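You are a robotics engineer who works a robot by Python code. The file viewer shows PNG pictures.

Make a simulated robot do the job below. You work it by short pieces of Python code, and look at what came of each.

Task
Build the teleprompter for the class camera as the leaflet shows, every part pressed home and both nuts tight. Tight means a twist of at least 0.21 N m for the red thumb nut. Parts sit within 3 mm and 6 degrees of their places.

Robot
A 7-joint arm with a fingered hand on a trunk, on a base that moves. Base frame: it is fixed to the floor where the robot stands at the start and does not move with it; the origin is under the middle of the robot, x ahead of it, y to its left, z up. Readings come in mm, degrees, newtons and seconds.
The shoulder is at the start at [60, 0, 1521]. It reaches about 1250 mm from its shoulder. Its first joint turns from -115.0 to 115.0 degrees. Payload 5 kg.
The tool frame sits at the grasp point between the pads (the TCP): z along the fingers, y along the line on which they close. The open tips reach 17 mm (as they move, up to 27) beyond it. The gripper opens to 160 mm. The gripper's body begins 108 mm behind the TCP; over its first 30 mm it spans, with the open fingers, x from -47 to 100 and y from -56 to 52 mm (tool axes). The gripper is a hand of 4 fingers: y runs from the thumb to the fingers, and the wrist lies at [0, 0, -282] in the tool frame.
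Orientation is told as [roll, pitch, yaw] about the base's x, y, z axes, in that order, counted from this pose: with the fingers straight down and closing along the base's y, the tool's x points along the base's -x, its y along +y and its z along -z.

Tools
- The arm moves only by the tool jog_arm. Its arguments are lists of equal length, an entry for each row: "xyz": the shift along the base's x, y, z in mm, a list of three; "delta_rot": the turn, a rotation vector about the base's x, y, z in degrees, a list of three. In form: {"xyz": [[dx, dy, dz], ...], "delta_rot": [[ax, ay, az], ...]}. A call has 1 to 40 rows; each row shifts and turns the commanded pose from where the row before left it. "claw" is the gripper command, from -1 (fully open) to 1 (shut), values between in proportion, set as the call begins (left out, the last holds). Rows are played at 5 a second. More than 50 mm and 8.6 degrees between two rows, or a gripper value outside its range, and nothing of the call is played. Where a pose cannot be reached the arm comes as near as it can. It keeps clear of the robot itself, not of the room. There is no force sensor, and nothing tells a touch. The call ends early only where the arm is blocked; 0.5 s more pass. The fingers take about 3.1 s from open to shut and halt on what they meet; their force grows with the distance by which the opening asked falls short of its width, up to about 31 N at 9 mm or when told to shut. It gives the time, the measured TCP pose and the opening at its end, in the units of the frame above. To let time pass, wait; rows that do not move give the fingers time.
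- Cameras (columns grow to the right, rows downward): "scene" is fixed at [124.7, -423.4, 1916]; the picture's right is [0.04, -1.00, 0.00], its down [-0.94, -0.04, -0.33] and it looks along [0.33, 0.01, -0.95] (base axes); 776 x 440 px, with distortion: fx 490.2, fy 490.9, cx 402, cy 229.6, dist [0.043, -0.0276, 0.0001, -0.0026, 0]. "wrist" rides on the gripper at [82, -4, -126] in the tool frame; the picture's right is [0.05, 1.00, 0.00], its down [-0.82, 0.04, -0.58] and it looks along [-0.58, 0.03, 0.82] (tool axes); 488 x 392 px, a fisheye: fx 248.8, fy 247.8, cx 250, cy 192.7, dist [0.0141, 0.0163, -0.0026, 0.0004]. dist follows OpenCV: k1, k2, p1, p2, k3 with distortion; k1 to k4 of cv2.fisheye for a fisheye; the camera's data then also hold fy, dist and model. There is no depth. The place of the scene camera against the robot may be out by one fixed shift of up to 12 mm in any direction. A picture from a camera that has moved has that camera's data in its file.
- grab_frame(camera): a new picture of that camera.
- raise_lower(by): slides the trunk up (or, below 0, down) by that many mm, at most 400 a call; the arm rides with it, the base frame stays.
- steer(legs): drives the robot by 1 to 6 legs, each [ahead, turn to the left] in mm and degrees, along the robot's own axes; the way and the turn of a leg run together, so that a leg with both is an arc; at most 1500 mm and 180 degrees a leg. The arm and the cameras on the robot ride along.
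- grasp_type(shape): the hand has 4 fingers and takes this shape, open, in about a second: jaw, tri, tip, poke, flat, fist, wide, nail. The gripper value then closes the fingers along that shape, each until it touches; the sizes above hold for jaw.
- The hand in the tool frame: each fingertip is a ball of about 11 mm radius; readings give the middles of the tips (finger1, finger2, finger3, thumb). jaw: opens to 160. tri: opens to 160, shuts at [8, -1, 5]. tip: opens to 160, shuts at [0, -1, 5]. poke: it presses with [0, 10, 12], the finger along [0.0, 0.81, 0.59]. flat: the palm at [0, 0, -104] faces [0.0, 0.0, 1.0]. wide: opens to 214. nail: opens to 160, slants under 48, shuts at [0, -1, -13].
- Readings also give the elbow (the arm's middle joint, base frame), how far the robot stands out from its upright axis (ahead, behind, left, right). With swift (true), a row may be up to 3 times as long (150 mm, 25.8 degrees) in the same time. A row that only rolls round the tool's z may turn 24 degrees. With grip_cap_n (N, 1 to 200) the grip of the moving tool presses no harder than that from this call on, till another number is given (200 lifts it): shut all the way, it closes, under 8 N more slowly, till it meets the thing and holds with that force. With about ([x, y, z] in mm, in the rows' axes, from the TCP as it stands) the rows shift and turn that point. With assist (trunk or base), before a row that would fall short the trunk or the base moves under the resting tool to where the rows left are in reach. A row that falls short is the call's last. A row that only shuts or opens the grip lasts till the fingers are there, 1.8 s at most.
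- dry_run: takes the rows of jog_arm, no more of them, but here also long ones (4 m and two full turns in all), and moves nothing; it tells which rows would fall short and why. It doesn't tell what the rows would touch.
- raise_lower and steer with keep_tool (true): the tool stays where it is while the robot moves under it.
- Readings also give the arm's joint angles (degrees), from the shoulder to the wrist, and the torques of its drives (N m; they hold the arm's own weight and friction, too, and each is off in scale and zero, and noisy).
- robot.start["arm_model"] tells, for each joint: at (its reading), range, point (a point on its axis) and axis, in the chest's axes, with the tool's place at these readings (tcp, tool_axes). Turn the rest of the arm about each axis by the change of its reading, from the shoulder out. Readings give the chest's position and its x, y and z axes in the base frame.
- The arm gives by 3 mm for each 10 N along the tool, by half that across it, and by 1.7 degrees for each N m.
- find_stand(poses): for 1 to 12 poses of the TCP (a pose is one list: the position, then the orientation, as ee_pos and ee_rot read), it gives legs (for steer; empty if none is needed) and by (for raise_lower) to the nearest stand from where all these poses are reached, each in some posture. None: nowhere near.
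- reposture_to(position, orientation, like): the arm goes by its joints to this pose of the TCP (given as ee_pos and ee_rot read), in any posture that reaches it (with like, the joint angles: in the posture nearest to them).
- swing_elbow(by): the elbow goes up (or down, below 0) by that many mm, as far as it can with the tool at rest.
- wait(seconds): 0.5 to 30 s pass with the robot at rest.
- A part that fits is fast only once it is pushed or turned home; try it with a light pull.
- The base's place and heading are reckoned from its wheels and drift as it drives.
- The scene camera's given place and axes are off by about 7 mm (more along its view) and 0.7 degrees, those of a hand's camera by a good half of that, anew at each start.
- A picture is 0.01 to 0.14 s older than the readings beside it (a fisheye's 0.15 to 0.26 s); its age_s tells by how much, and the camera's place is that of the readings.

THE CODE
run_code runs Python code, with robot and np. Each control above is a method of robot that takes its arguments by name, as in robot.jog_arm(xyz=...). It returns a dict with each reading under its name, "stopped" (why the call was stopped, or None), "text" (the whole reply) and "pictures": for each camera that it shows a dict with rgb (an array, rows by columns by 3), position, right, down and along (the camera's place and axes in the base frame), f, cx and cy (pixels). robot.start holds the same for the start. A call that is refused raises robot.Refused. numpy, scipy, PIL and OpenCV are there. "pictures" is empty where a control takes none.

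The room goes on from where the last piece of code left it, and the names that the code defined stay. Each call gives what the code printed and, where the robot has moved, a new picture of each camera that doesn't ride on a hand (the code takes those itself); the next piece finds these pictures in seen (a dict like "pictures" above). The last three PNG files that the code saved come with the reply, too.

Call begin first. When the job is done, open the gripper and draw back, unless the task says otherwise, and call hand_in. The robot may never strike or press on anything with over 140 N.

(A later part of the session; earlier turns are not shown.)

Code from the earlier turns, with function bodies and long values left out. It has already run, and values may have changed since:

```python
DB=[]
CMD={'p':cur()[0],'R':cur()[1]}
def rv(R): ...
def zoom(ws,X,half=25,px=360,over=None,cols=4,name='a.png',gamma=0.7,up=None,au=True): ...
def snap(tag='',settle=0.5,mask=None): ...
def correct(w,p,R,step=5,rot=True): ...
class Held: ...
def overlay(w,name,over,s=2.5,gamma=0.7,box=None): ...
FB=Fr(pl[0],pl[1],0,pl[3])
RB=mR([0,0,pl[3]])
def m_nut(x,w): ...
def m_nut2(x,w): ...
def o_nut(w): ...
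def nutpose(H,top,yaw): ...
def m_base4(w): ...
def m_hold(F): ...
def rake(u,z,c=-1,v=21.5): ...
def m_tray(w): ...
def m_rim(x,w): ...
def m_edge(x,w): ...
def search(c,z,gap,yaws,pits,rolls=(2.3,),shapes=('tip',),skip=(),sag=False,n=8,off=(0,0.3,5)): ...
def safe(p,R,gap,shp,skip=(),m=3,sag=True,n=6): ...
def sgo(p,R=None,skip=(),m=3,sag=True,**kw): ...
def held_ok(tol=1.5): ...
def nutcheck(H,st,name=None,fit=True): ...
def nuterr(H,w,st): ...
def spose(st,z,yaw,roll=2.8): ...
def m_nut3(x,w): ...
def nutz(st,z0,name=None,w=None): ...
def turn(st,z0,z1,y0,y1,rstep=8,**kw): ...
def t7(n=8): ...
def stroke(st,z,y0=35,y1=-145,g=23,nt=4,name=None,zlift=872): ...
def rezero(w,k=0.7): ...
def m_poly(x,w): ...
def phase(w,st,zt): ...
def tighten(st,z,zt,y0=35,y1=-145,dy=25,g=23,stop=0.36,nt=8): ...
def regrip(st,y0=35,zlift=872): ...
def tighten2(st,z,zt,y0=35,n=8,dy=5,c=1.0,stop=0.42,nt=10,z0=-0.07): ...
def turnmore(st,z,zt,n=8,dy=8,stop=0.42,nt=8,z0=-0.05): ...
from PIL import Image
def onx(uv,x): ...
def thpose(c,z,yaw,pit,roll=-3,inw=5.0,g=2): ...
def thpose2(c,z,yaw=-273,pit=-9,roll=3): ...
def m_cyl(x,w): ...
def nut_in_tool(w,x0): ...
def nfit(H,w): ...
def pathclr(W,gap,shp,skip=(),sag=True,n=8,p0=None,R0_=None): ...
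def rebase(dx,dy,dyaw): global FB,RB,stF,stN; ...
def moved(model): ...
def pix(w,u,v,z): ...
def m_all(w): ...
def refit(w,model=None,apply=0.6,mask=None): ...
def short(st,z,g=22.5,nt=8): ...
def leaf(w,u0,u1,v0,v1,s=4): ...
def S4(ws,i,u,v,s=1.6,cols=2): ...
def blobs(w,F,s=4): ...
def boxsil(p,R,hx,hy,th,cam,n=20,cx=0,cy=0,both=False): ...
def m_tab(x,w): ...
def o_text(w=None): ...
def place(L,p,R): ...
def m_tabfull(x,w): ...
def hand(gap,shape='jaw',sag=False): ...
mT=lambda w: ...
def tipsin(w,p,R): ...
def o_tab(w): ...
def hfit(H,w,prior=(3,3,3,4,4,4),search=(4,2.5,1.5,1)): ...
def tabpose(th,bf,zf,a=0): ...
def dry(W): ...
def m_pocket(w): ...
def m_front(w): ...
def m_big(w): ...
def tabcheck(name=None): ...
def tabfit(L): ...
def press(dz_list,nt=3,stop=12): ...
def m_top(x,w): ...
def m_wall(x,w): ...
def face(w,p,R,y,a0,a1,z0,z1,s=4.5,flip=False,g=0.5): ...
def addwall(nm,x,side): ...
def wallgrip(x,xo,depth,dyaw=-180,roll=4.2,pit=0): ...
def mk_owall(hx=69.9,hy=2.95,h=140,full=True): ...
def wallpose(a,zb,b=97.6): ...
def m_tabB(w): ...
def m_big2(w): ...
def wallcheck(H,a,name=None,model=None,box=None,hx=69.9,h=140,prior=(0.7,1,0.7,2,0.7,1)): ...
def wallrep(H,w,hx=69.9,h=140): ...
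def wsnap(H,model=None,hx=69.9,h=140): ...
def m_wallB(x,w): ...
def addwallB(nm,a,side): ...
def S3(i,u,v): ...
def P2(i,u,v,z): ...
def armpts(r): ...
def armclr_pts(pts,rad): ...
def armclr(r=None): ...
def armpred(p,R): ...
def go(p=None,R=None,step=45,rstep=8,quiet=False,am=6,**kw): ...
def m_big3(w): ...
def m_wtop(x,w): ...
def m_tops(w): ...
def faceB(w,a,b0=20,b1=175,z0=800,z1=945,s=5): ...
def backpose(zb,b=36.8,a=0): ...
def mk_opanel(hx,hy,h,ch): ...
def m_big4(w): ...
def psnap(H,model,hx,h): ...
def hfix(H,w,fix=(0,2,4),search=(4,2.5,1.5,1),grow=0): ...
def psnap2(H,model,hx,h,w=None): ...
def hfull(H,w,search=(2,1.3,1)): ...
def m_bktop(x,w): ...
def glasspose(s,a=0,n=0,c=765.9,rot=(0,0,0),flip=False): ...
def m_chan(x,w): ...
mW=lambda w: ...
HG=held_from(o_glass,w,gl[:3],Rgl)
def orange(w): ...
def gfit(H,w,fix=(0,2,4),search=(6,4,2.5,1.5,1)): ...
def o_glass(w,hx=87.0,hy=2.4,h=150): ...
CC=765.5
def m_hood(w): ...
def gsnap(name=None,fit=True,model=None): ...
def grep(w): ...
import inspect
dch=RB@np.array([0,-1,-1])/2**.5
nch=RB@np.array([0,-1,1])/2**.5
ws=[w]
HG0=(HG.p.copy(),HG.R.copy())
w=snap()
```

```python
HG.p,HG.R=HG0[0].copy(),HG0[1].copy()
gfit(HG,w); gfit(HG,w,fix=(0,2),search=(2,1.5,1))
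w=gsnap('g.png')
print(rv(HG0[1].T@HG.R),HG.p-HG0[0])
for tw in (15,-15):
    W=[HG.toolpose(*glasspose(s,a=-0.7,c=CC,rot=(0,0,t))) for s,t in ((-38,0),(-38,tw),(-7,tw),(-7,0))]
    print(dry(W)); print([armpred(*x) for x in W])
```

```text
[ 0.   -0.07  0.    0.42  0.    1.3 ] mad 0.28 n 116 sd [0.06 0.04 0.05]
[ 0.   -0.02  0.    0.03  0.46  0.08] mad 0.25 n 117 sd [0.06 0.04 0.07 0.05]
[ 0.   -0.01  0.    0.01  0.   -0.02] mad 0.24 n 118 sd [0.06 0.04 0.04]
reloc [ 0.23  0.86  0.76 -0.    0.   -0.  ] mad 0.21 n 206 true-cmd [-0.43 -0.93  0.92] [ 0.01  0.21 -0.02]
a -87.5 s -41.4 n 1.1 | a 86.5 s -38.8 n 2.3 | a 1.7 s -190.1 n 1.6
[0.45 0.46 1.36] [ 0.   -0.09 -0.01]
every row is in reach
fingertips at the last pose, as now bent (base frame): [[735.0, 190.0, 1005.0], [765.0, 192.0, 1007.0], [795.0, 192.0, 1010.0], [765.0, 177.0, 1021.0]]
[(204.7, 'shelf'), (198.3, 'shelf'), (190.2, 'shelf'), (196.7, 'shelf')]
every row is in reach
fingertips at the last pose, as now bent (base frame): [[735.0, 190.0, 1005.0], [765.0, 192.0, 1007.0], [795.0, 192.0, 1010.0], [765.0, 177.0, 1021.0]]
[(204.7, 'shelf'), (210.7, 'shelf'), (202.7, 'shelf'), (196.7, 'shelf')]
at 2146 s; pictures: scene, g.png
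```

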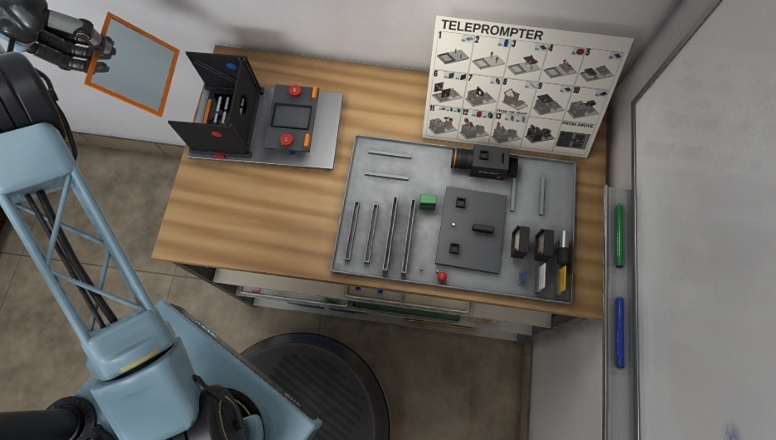

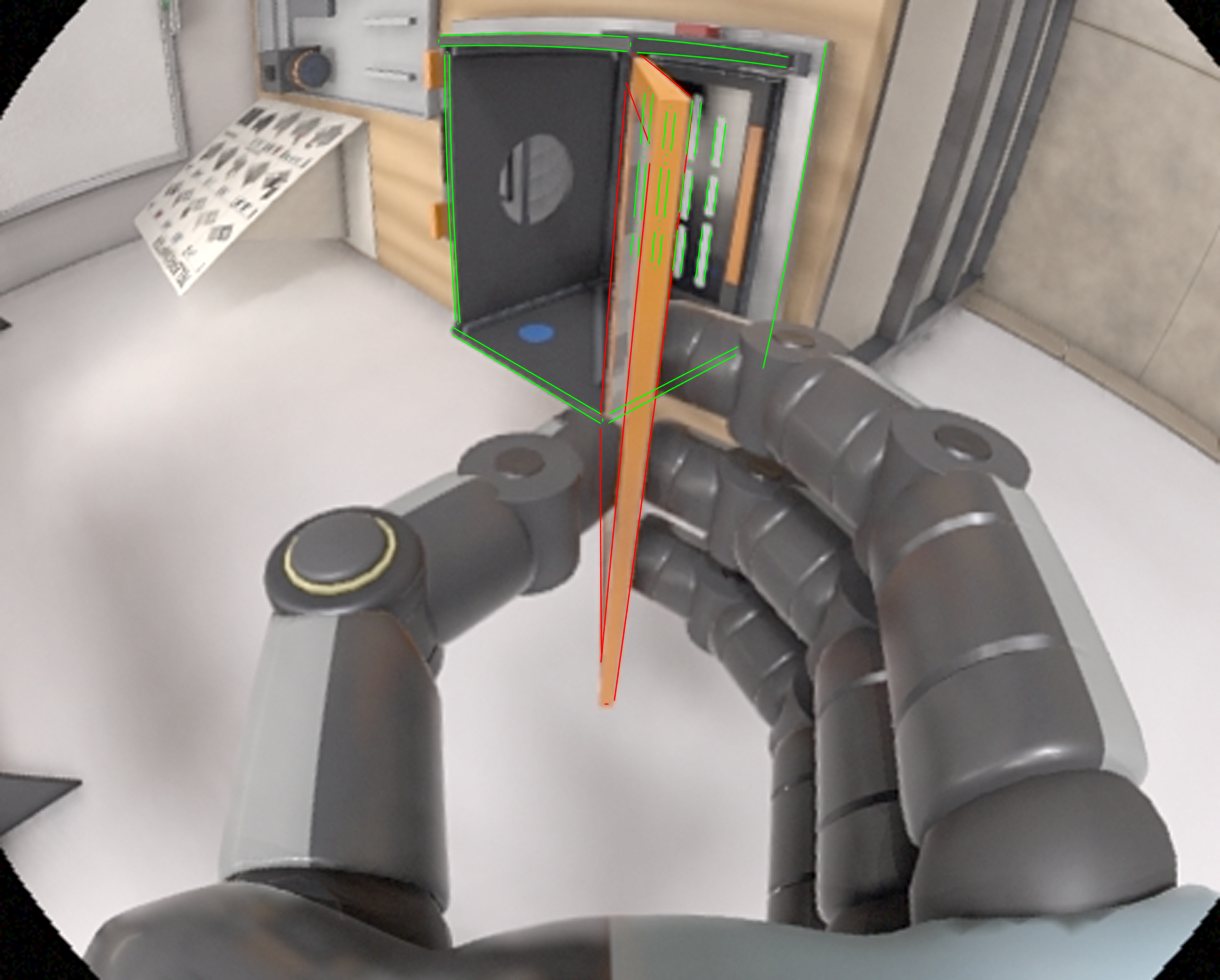

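```python
correct(w,*HG.toolpose(*glasspose(-38,a=-0.7,c=CC,rot=(0,0,15))),step=4)
w=gsnap()
correct(w,*HG.toolpose(*glasspose(-26,a=-0.7,c=CC,rot=(0,0,15))),step=3)
w=gsnap('g.png'); print(w['tq'])
```

```text
[ 0.    0.02  0.   -0.02  0.   -0.03] mad 0.25 n 113 sd [0.06 0.04 0.04]
reloc [-0.05  0.76  0.4   0.    0.   -0.  ] mad 0.20 n 180 true-cmd [-0.94 -0.41  0.71] [0.16 0.02 0.13]
a -84.8 s -37.8 n 21.5 | a 83.4 s -38.6 n -23.4 | a -1.3 s -188.2 n -0.5
[ 0.   -0.08  0.    0.03  0.   -0.16] mad 0.20 n 111 sd [0.05 0.04 0.04]
reloc [-0.25  0.58  0.81 -0.    0.   -0.01] mad 0.19 n 188 true-cmd [-0.89 -0.85  0.57] [-0.09  0.33  0.21]
a -85.0 s -25.9 n 23.5 | a 83.0 s -25.3 n -21.8 | a -0.6 s -175.6 n 0.2
[ -0.52 -51.68   3.77 -17.62  -0.8    0.91  -0.34]
at 2149 s; pictures: scene, g.png
```

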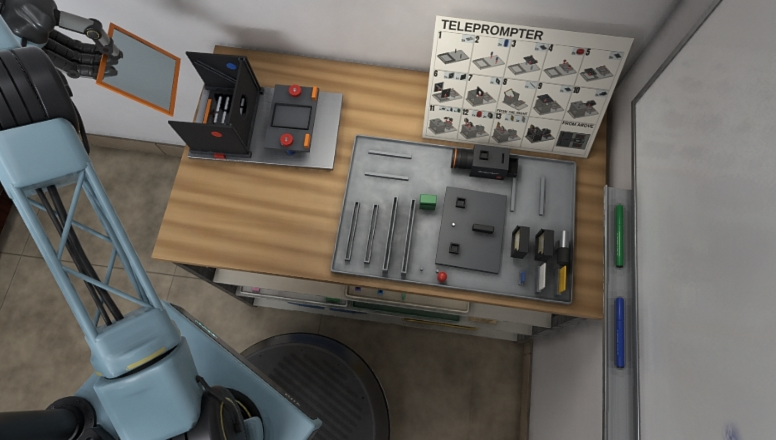

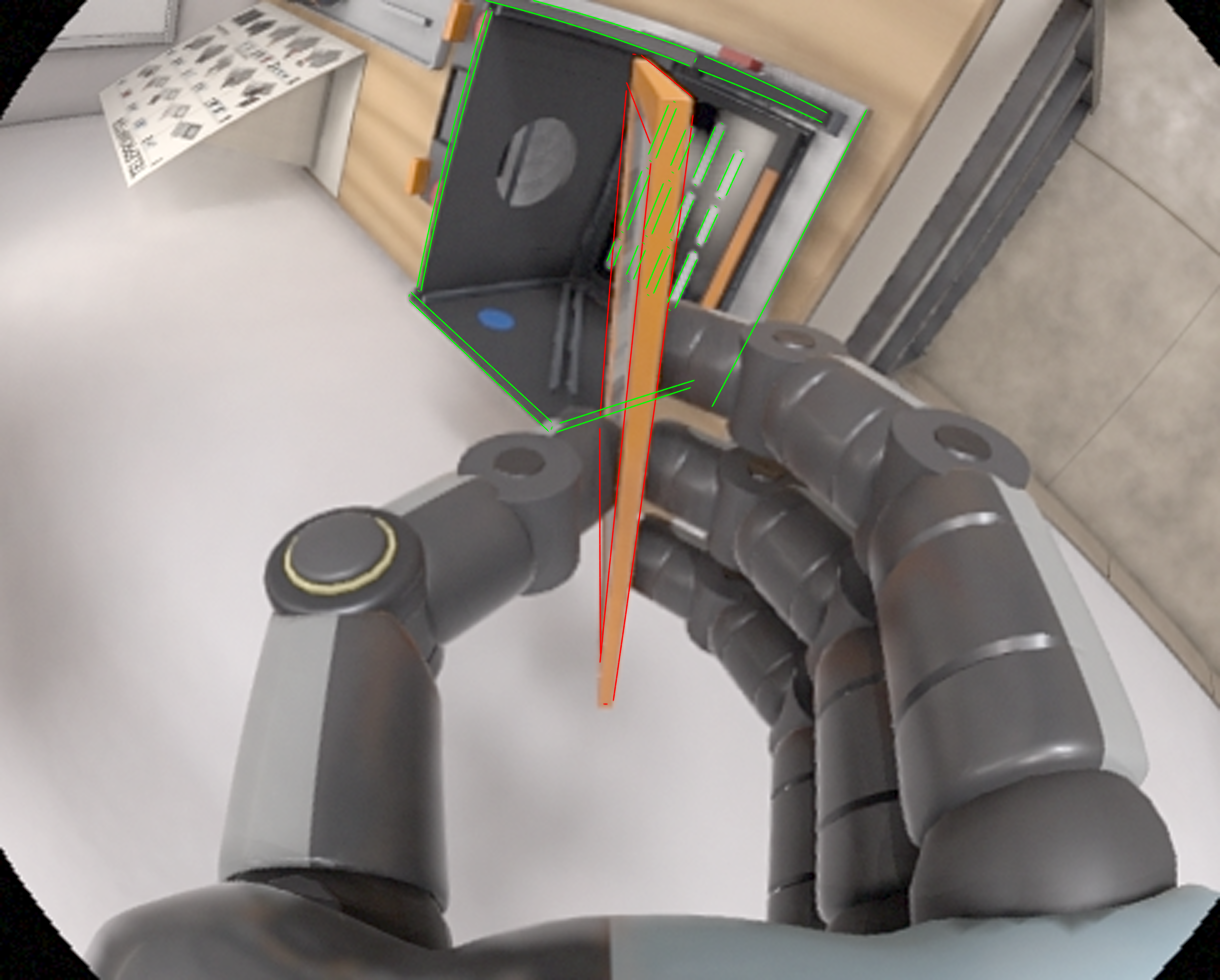

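```python
correct(w,*HG.toolpose(*glasspose(-7,a=-0.7,c=CC,rot=(0,0,15))),step=3)
w=gsnap(); print(w['tq']); ws=[w]
correct(w,*HG.toolpose(*glasspose(-7,a=-0.7,c=CC,rot=(0,0,11))),step=2)
w=gsnap(); print(w['tq']); ws.append(w)
correct(w,*HG.toolpose(*glasspose(-7,a=-0.7,c=CC,rot=(0,0,7))),step=2)
w=gsnap('g.png'); print(w['tq']); ws.append(w)
```

```text
[ 0.    0.26  0.   -0.13  0.   -0.32] mad 0.22 n 110 sd [0.06 0.04 0.04]
reloc [-0.67 -0.57  0.85 -0.01  0.01 -0.01] mad 0.20 n 173 true-cmd [0.15 0.02 1.25] [-0.25  0.02  0.12]
a -83.6 s -8.0 n 21.9 | a 85.0 s -8.3 n -21.4 | a 0.2 s -158.1 n -0.5
[ -1.36 -49.6    4.32 -17.83  -0.74   0.81  -0.03]
[ 0.   -0.31  0.    0.15  0.    0.28] mad 0.24 n 107 sd [0.05 0.04 0.04]
reloc [-0.17  1.2   0.65  0.    0.   -0.  ] mad 0.15 n 193 true-cmd [-1.16 -0.32  0.85] [-0.04  0.37  0.08]
a -87.9 s -6.8 n 16.8 | a 82.6 s -6.1 n -17.9 | a -1.9 s -156.4 n 0.4
[ -0.25 -49.09   3.52 -18.08  -0.74   0.79  -0.08]
[ 0.    0.13  0.    0.59  0.   -0.04] mad 0.28 n 111 sd [0.06 0.04 0.05]
reloc [-0.14  1.01  0.81  0.   -0.   -0.01] mad 0.12 n 203 true-cmd [-0.71 -0.29  0.51] [-0.02  0.25  0.09]
a -86.6 s -6.7 n 8.5 | a 86.1 s -7.0 n -12.4 | a -0.3 s -156.8 n -0.4
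[  0.44 -49.54   3.86 -17.81  -0.96   0.8   -0.06]
at 2154 s; pictures: scene, g.png
```

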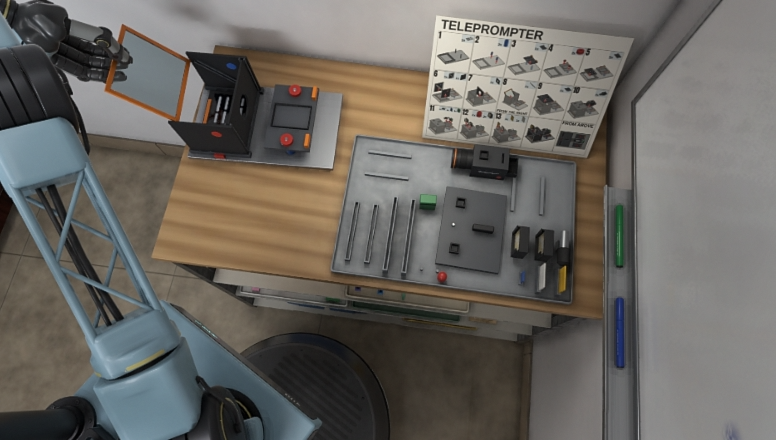

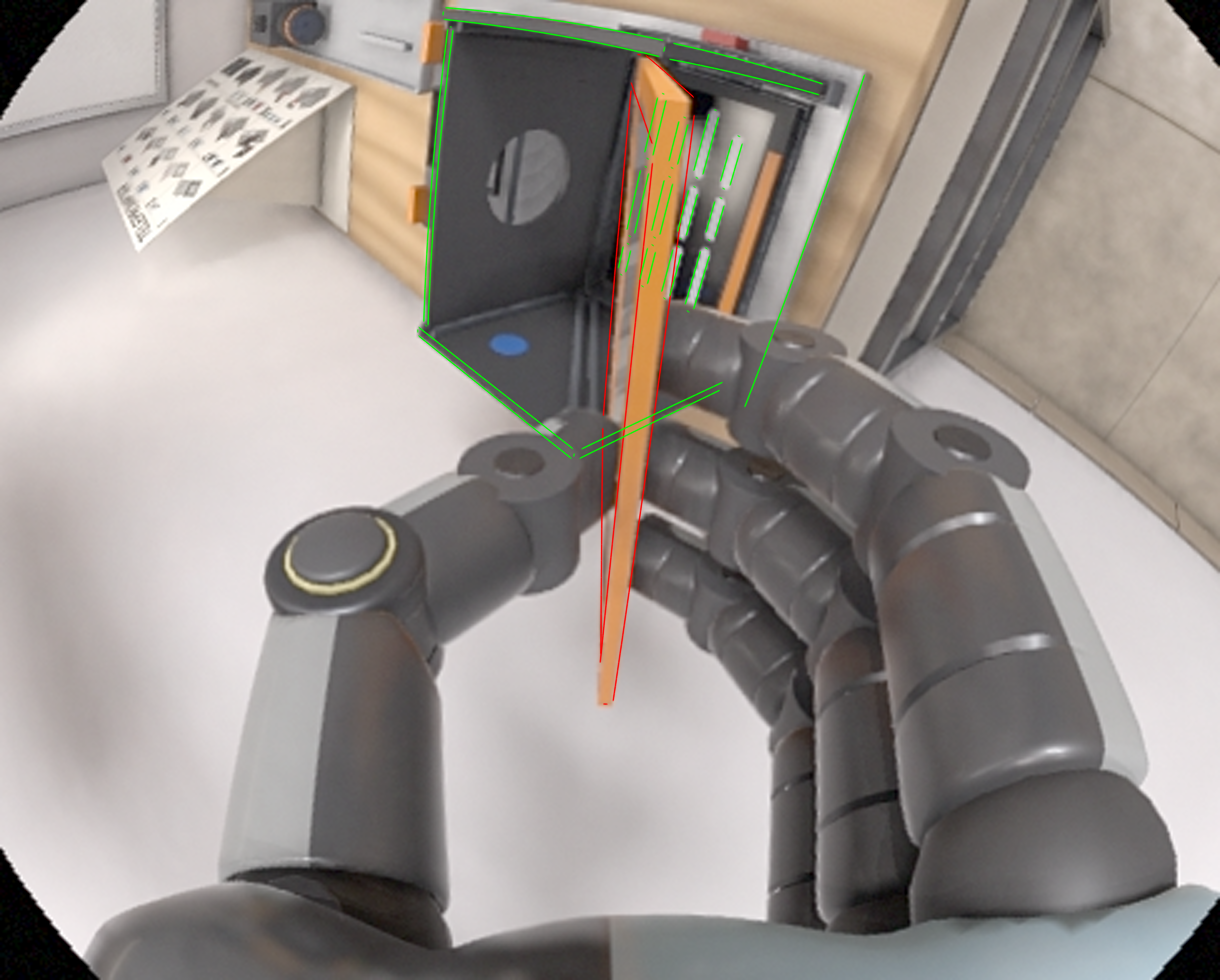

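```python
correct(w,*HG.toolpose(*glasspose(-7,a=-0.9,c=CC,rot=(0,0,3))),step=2)
w=gsnap(); print(w['tq']); ws.append(w)
correct(w,*HG.toolpose(*glasspose(-7,a=-0.9,c=CC,rot=(0,0,0))),step=2)
w=gsnap('g.png'); print(w['tq']); ws.append(w)
zoom(ws[-3:],FB(-86,150,915),half=20,px=400,name='z.png',gamma=0.5)
zoom(ws[-3:],FB(86,140,905),half=40,px=400,name='z2.png',gamma=0.5)
```

```text
[ 0.   -0.5   0.    1.09  0.    0.24] mad 0.29 n 115 sd [0.05 0.04 0.04]
reloc [ 0.32  1.07  0.93  0.    0.   -0.  ] mad 0.19 n 216 true-cmd [-0.69 -1.09  0.77] [-0.25  0.16  0.11]
a -87.6 s -6.5 n 3.8 | a 86.1 s -6.8 n -5.9 | a -0.8 s -156.6 n 1.2
[  1.19 -49.99   3.31 -17.2   -1.14   0.85  -0.41]
[ 0.   -0.32  0.    0.22  0.    0.13] mad 0.31 n 124 sd [0.05 0.04 0.04]
reloc [-0.84  0.4   0.58  0.    0.   -0.01] mad 0.17 n 221 true-cmd [-0.64 -0.84  1.03] [-0.16  0.05  0.1 ]
a -87.7 s -7.2 n -0.4 | a 86.3 s -7.5 n -0.6 | a -0.9 s -157.4 n 0.3
[ -0.77 -50.49   3.21 -17.65  -1.19   1.07  -0.1 ]
at 2156 s; pictures: scene, g.png, z.png, z2.png
```

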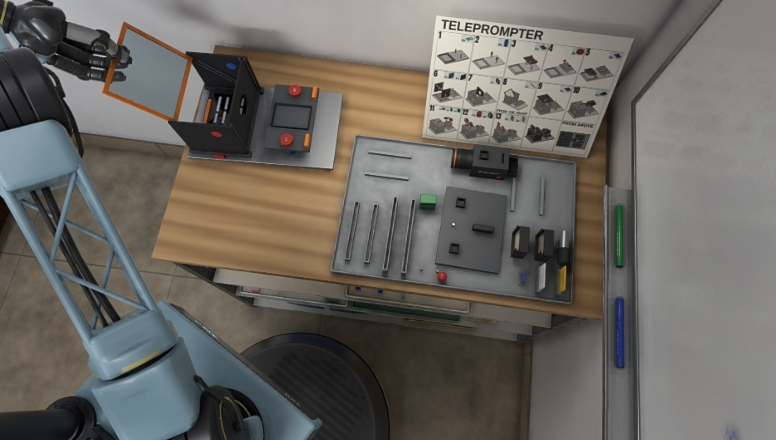

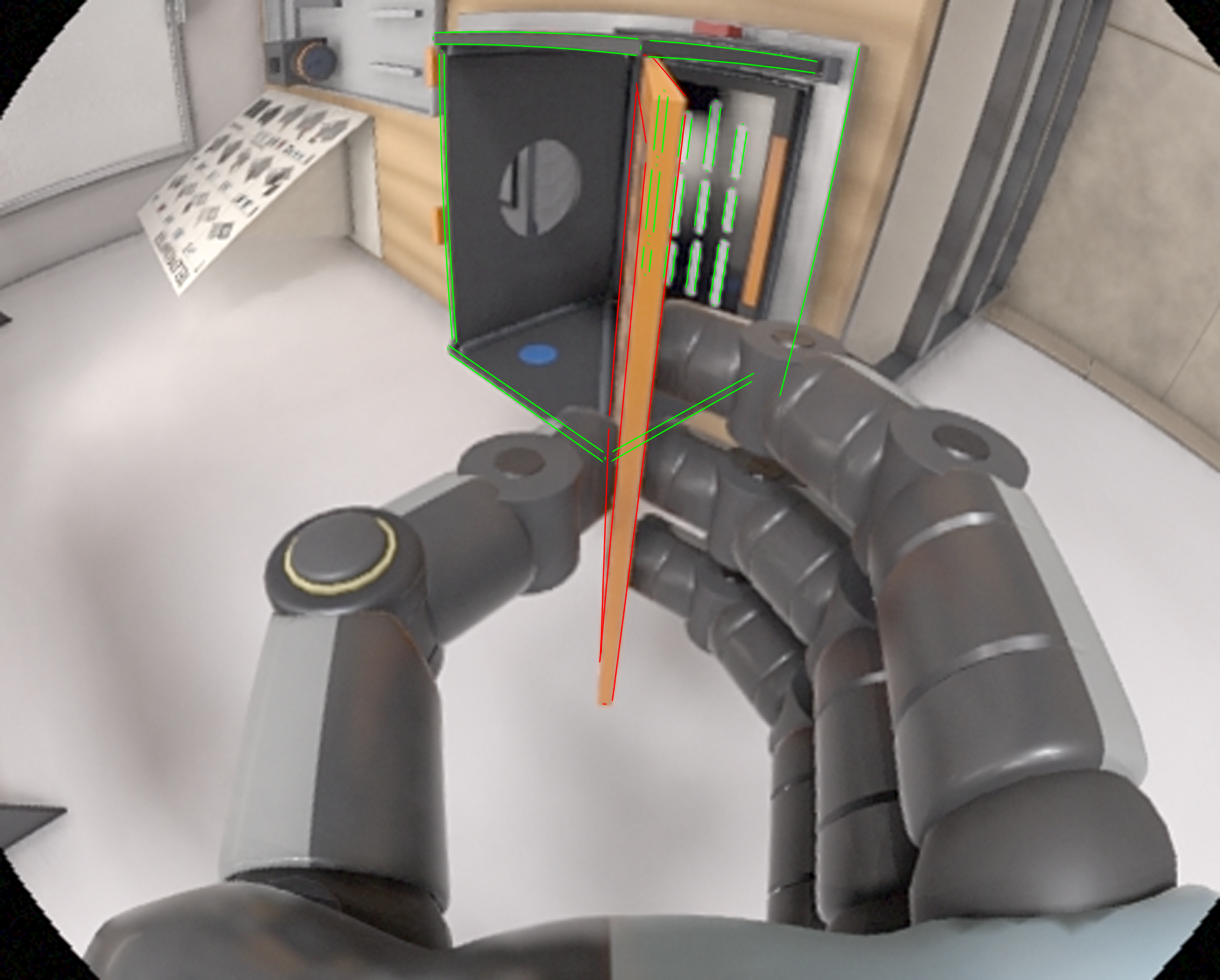

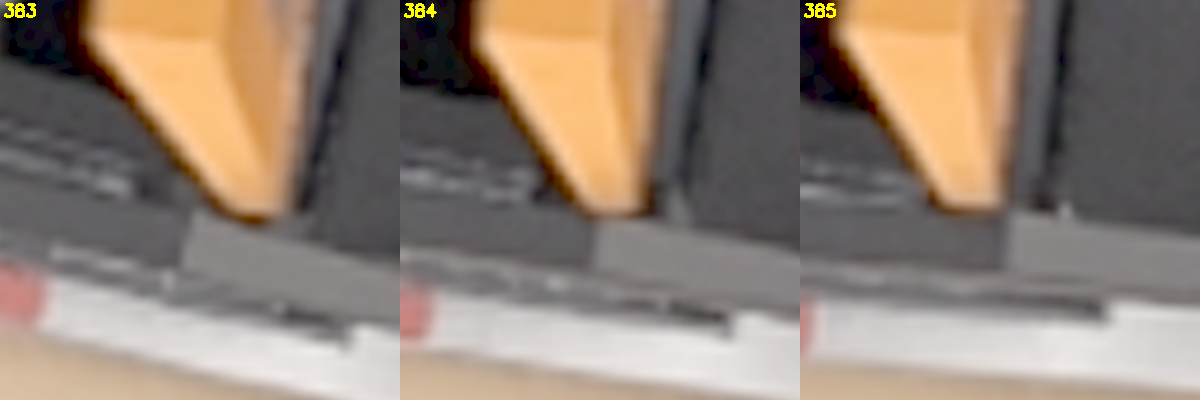

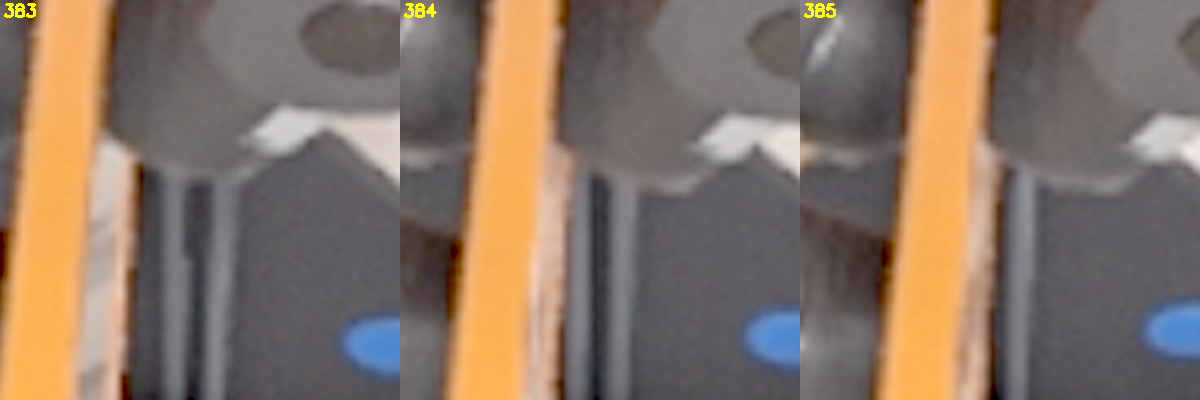

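```python
def lag(w): 
    e=w['tp']-w['cmd_p']; return 'lag a %.1f s %.1f n %.1f'%(e@RB[:,0],e@dch,e@nch)
ws=[w]; print(lag(w))
for k in range(3):
    go(CMD['p']+dch*4,step=2,quiet=True); w=gsnap('g.png'); ws.append(w); print('tq',w['tq'],lag(w))
zoom(ws,FB(-86,150,915),half=20,px=400,name='z.png',gamma=0.5)
```

```text
lag a -0.6 s -0.1 n 1.4
[ 0.    0.14  0.   -0.37  0.   -0.05] mad 0.34 n 119 sd [0.05 0.05 0.04]
reloc [-0.28  1.26  0.6   0.   -0.   -0.01] mad 0.21 n 216 true-cmd [-0.77 -0.49  0.46] [-0.18  0.11  0.16]
a -87.8 s -3.1 n -0.1 | a 86.2 s -3.3 n -0.4 | a -1.0 s -153.2 n -0.4
tq [  0.29 -51.63   4.03 -17.55  -1.03   0.73   0.1 ] lag a -0.7 s 0.1 n 0.7
[ 0.    0.02  0.   -0.06  0.    0.04] mad 0.30 n 122 sd [0.05 0.05 0.04]
reloc [0.49 1.19 0.16 0.01 0.   0.  ] mad 0.21 n 221 true-cmd [-0.55  1.33  1.74] [-0.25  0.1  -0.02]
a -88.0 s -1.4 n -0.3 | a 86.0 s -1.4 n -0.3 | a -0.9 s -151.4 n -0.9
tq [  2.92 -48.83   3.62 -14.71  -0.97   0.7    0.13] lag a -0.6 s -2.1 n 0.3
[ 0.    0.01  0.    0.08  0.   -0.03] mad 0.27 n 115 sd [0.05 0.04 0.04]
reloc [-0.2  -0.02  1.09 -0.    0.   -0.01] mad 0.20 n 212 true-cmd [-0.95  3.39  4.58] [-0.04  0.11  0.03]
a -88.4 s -0.9 n -0.4 | a 85.6 s -0.8 n -0.5 | a -1.4 s -150.8 n -0.3
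tq [  4.83 -42.5    1.37 -10.06   0.21   1.57  -0.1 ] lag a -1.1 s -5.6 n 0.9
at 2160 s; pictures: scene, g.png, z.png
```

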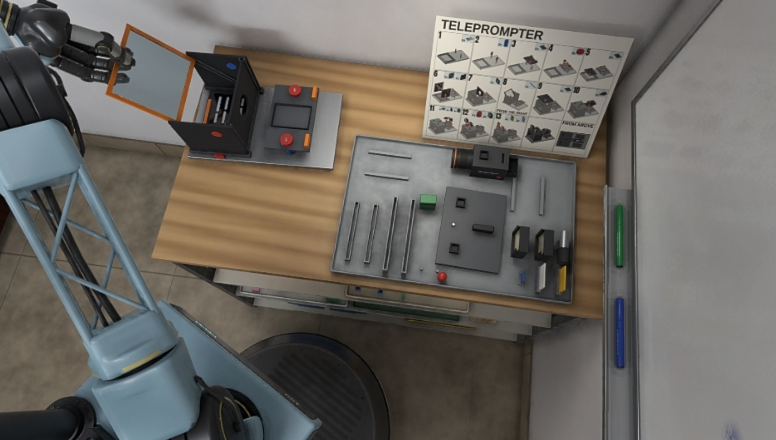

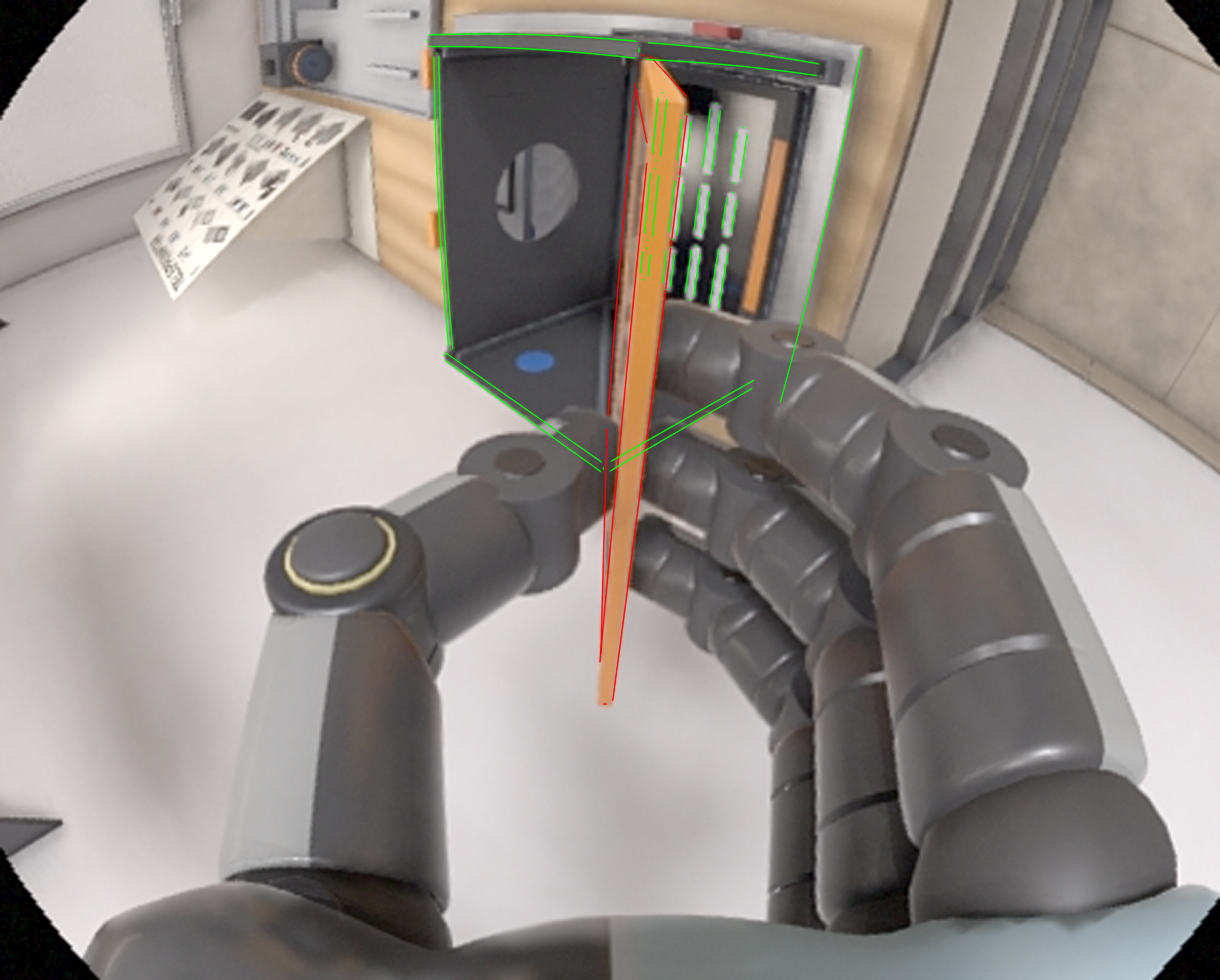

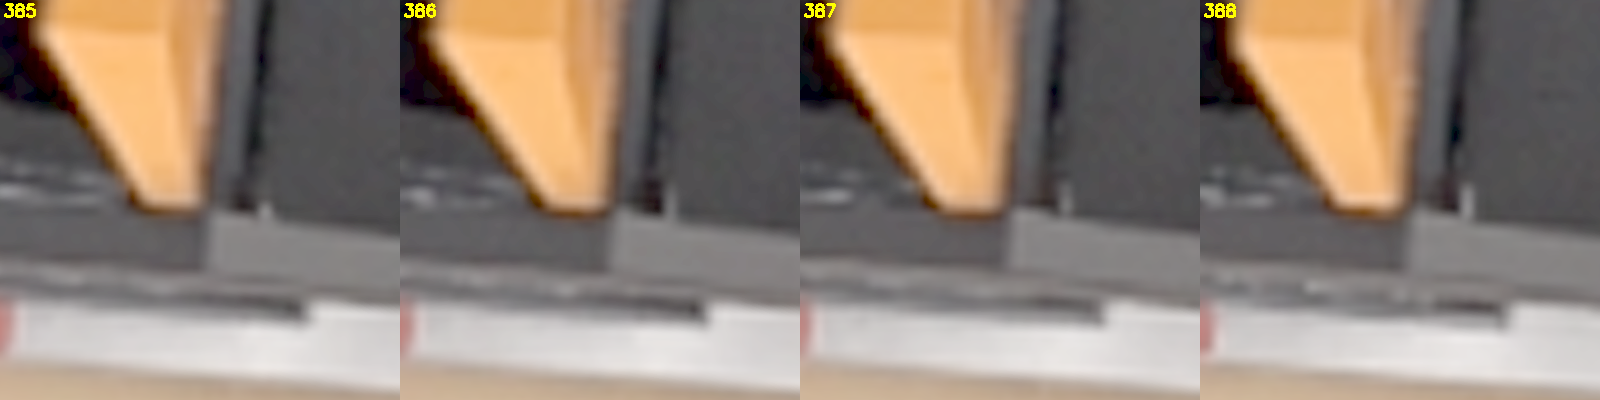

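```python
go(CMD['p']-dch*9,step=2,quiet=True); w=gsnap(); print('tq',w['tq'],lag(w))
def CH(a,s,n): return FB(a,150.1,150.1+CC)+dch*s+nch*n
def chover():
    L=[]
    for a in(-82.7,82.7):
        for n in(-2.75,2.75,-6.75,6.75): L.append(np.array([CH(a,s,n) for s in np.linspace(0,140,12)]))
    for a in (-1,1):
        for n in(-2.75,2.75,-6.75,6.75): L.append(np.array([CH(a*x,0,n) for x in (82.7,87.9)]))
    return L
def both(ws,X,half,name,over,**k):
    zoom(ws,X,half=half,px=500,name='t1.png',gamma=0.5,**k); zoom(ws,X,half=half,px=500,name='t2.png',gamma=0.5,over=over,**k)
    Image.fromarray(np.vstack([np.array(Image.open('t1.png')),np.array(Image.open('t2.png'))])).save(name)
ws=[DB[376],DB[383],w]
both(ws,CH(-85,0,0),20,'z.png',chover())
both([DB[380],DB[383],w],CH(85,30,0),40,'z2.png',chover())
```

```text
[ 0.   -0.02  0.   -0.28  0.   -0.31] mad 0.32 n 117 sd [0.06 0.04 0.05]
reloc [ 0.4   0.51  1.18 -0.   -0.   -0.  ] mad 0.20 n 220 true-cmd [-0.71  0.83  0.95] [-0.11  0.24 -0.09]
a -88.5 s -5.8 n -0.8 | a 85.5 s -5.2 n 0.2 | a -1.0 s -155.5 n -1.0
tq [ -0.2  -51.36   4.27 -17.44  -1.24   0.83  -0.15] lag a -0.8 s -1.2 n 0.1
at 2162 s; pictures: scene, t1.png, t2.png, z2.png
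```

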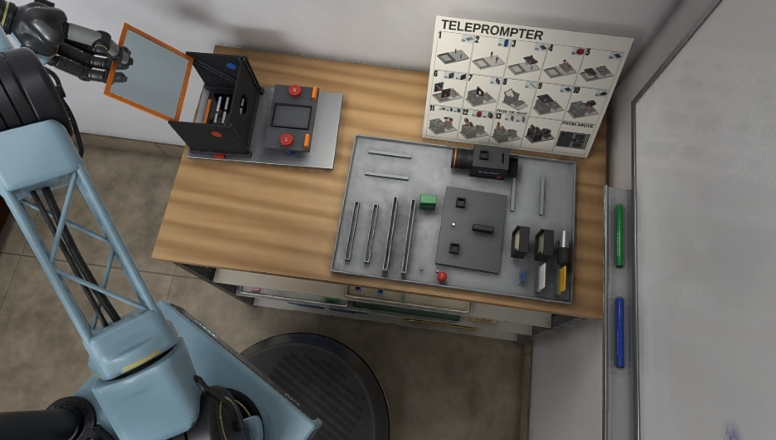

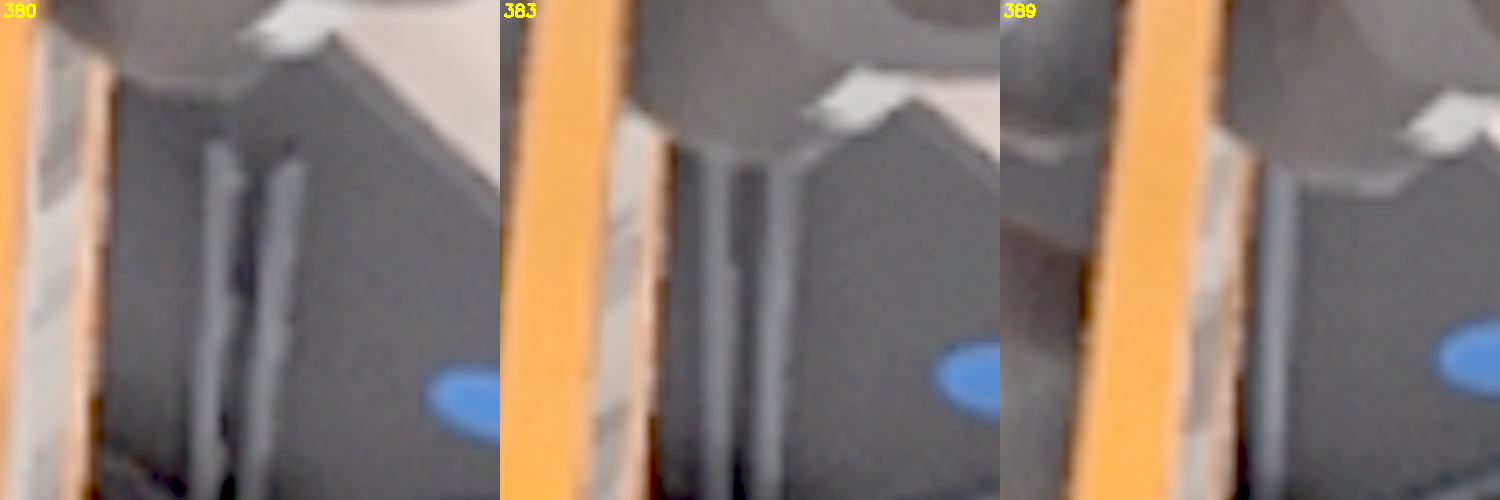

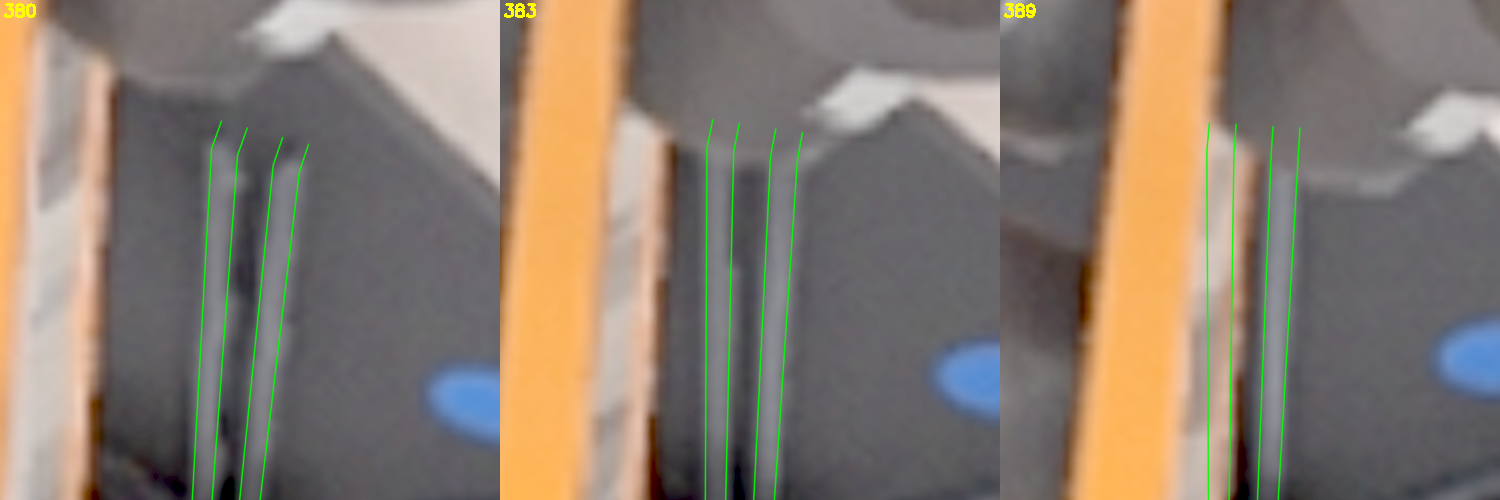

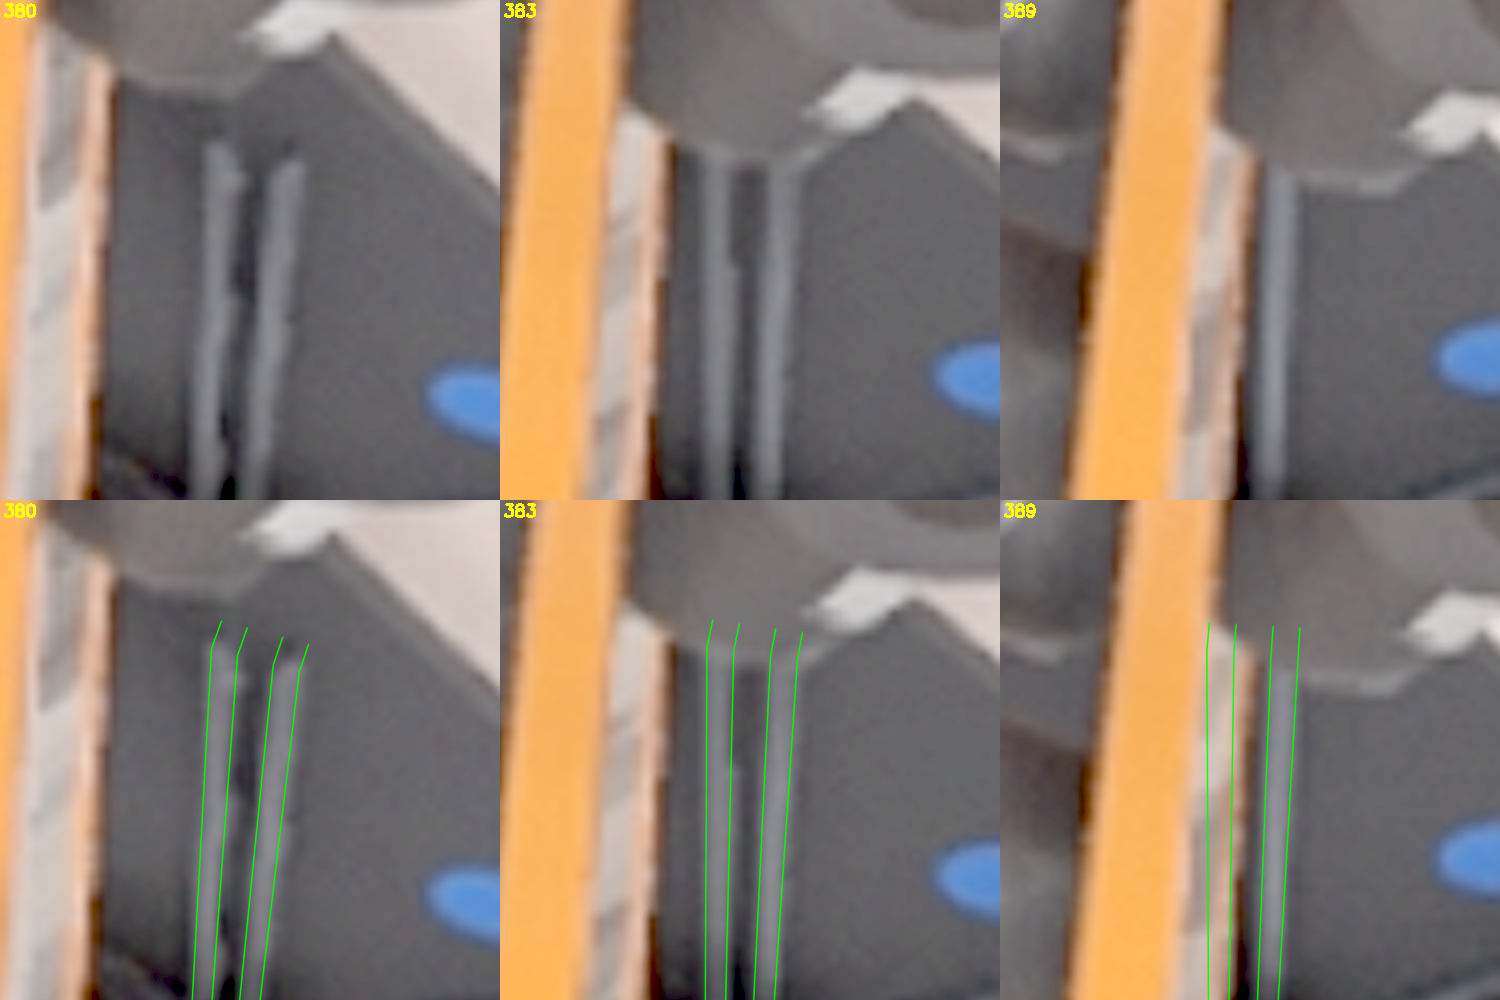

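```python
w0=w
go(CMD['p']+nch*3+RB[:,0]*0.5,step=1.5,quiet=True); w=gsnap(); print('tq',w['tq'],lag(w))
ov=chover()+[(np.array([CH(a,-5.5,n) for a in np.linspace(-87,87,30)]),(255,0,0)) for n in (2.4,)]
both([DB[376],w0,w],CH(-85,0,0),20,'z.png',ov)
both([w0,w],CH(60,0,0),40,'z2.png',ov)
im=Image.open('z.png'); im.save('z.png')
im=Image.open('z2.png'); im.save('z2.png')
```

```text
[ 0.    0.02  0.   -0.6   0.    0.09] mad 0.28 n 100 sd [0.05 0.04 0.04]
reloc [ 0.22  0.87  0.57  0.    0.   -0.  ] mad 0.18 n 225 true-cmd [-0.7  -0.38  1.  ] [-0.11  0.31 -0.06]
a -88.0 s -5.0 n 4.9 | a 86.0 s -4.4 n 5.4 | a -0.4 s -154.7 n 2.8
tq [  0.36 -50.6    2.89 -18.14  -1.36   0.75  -0.05] lag a -0.7 s -0.4 n 1.0
at 2163 s; pictures: scene, t2.png, z.png, z2.png
```

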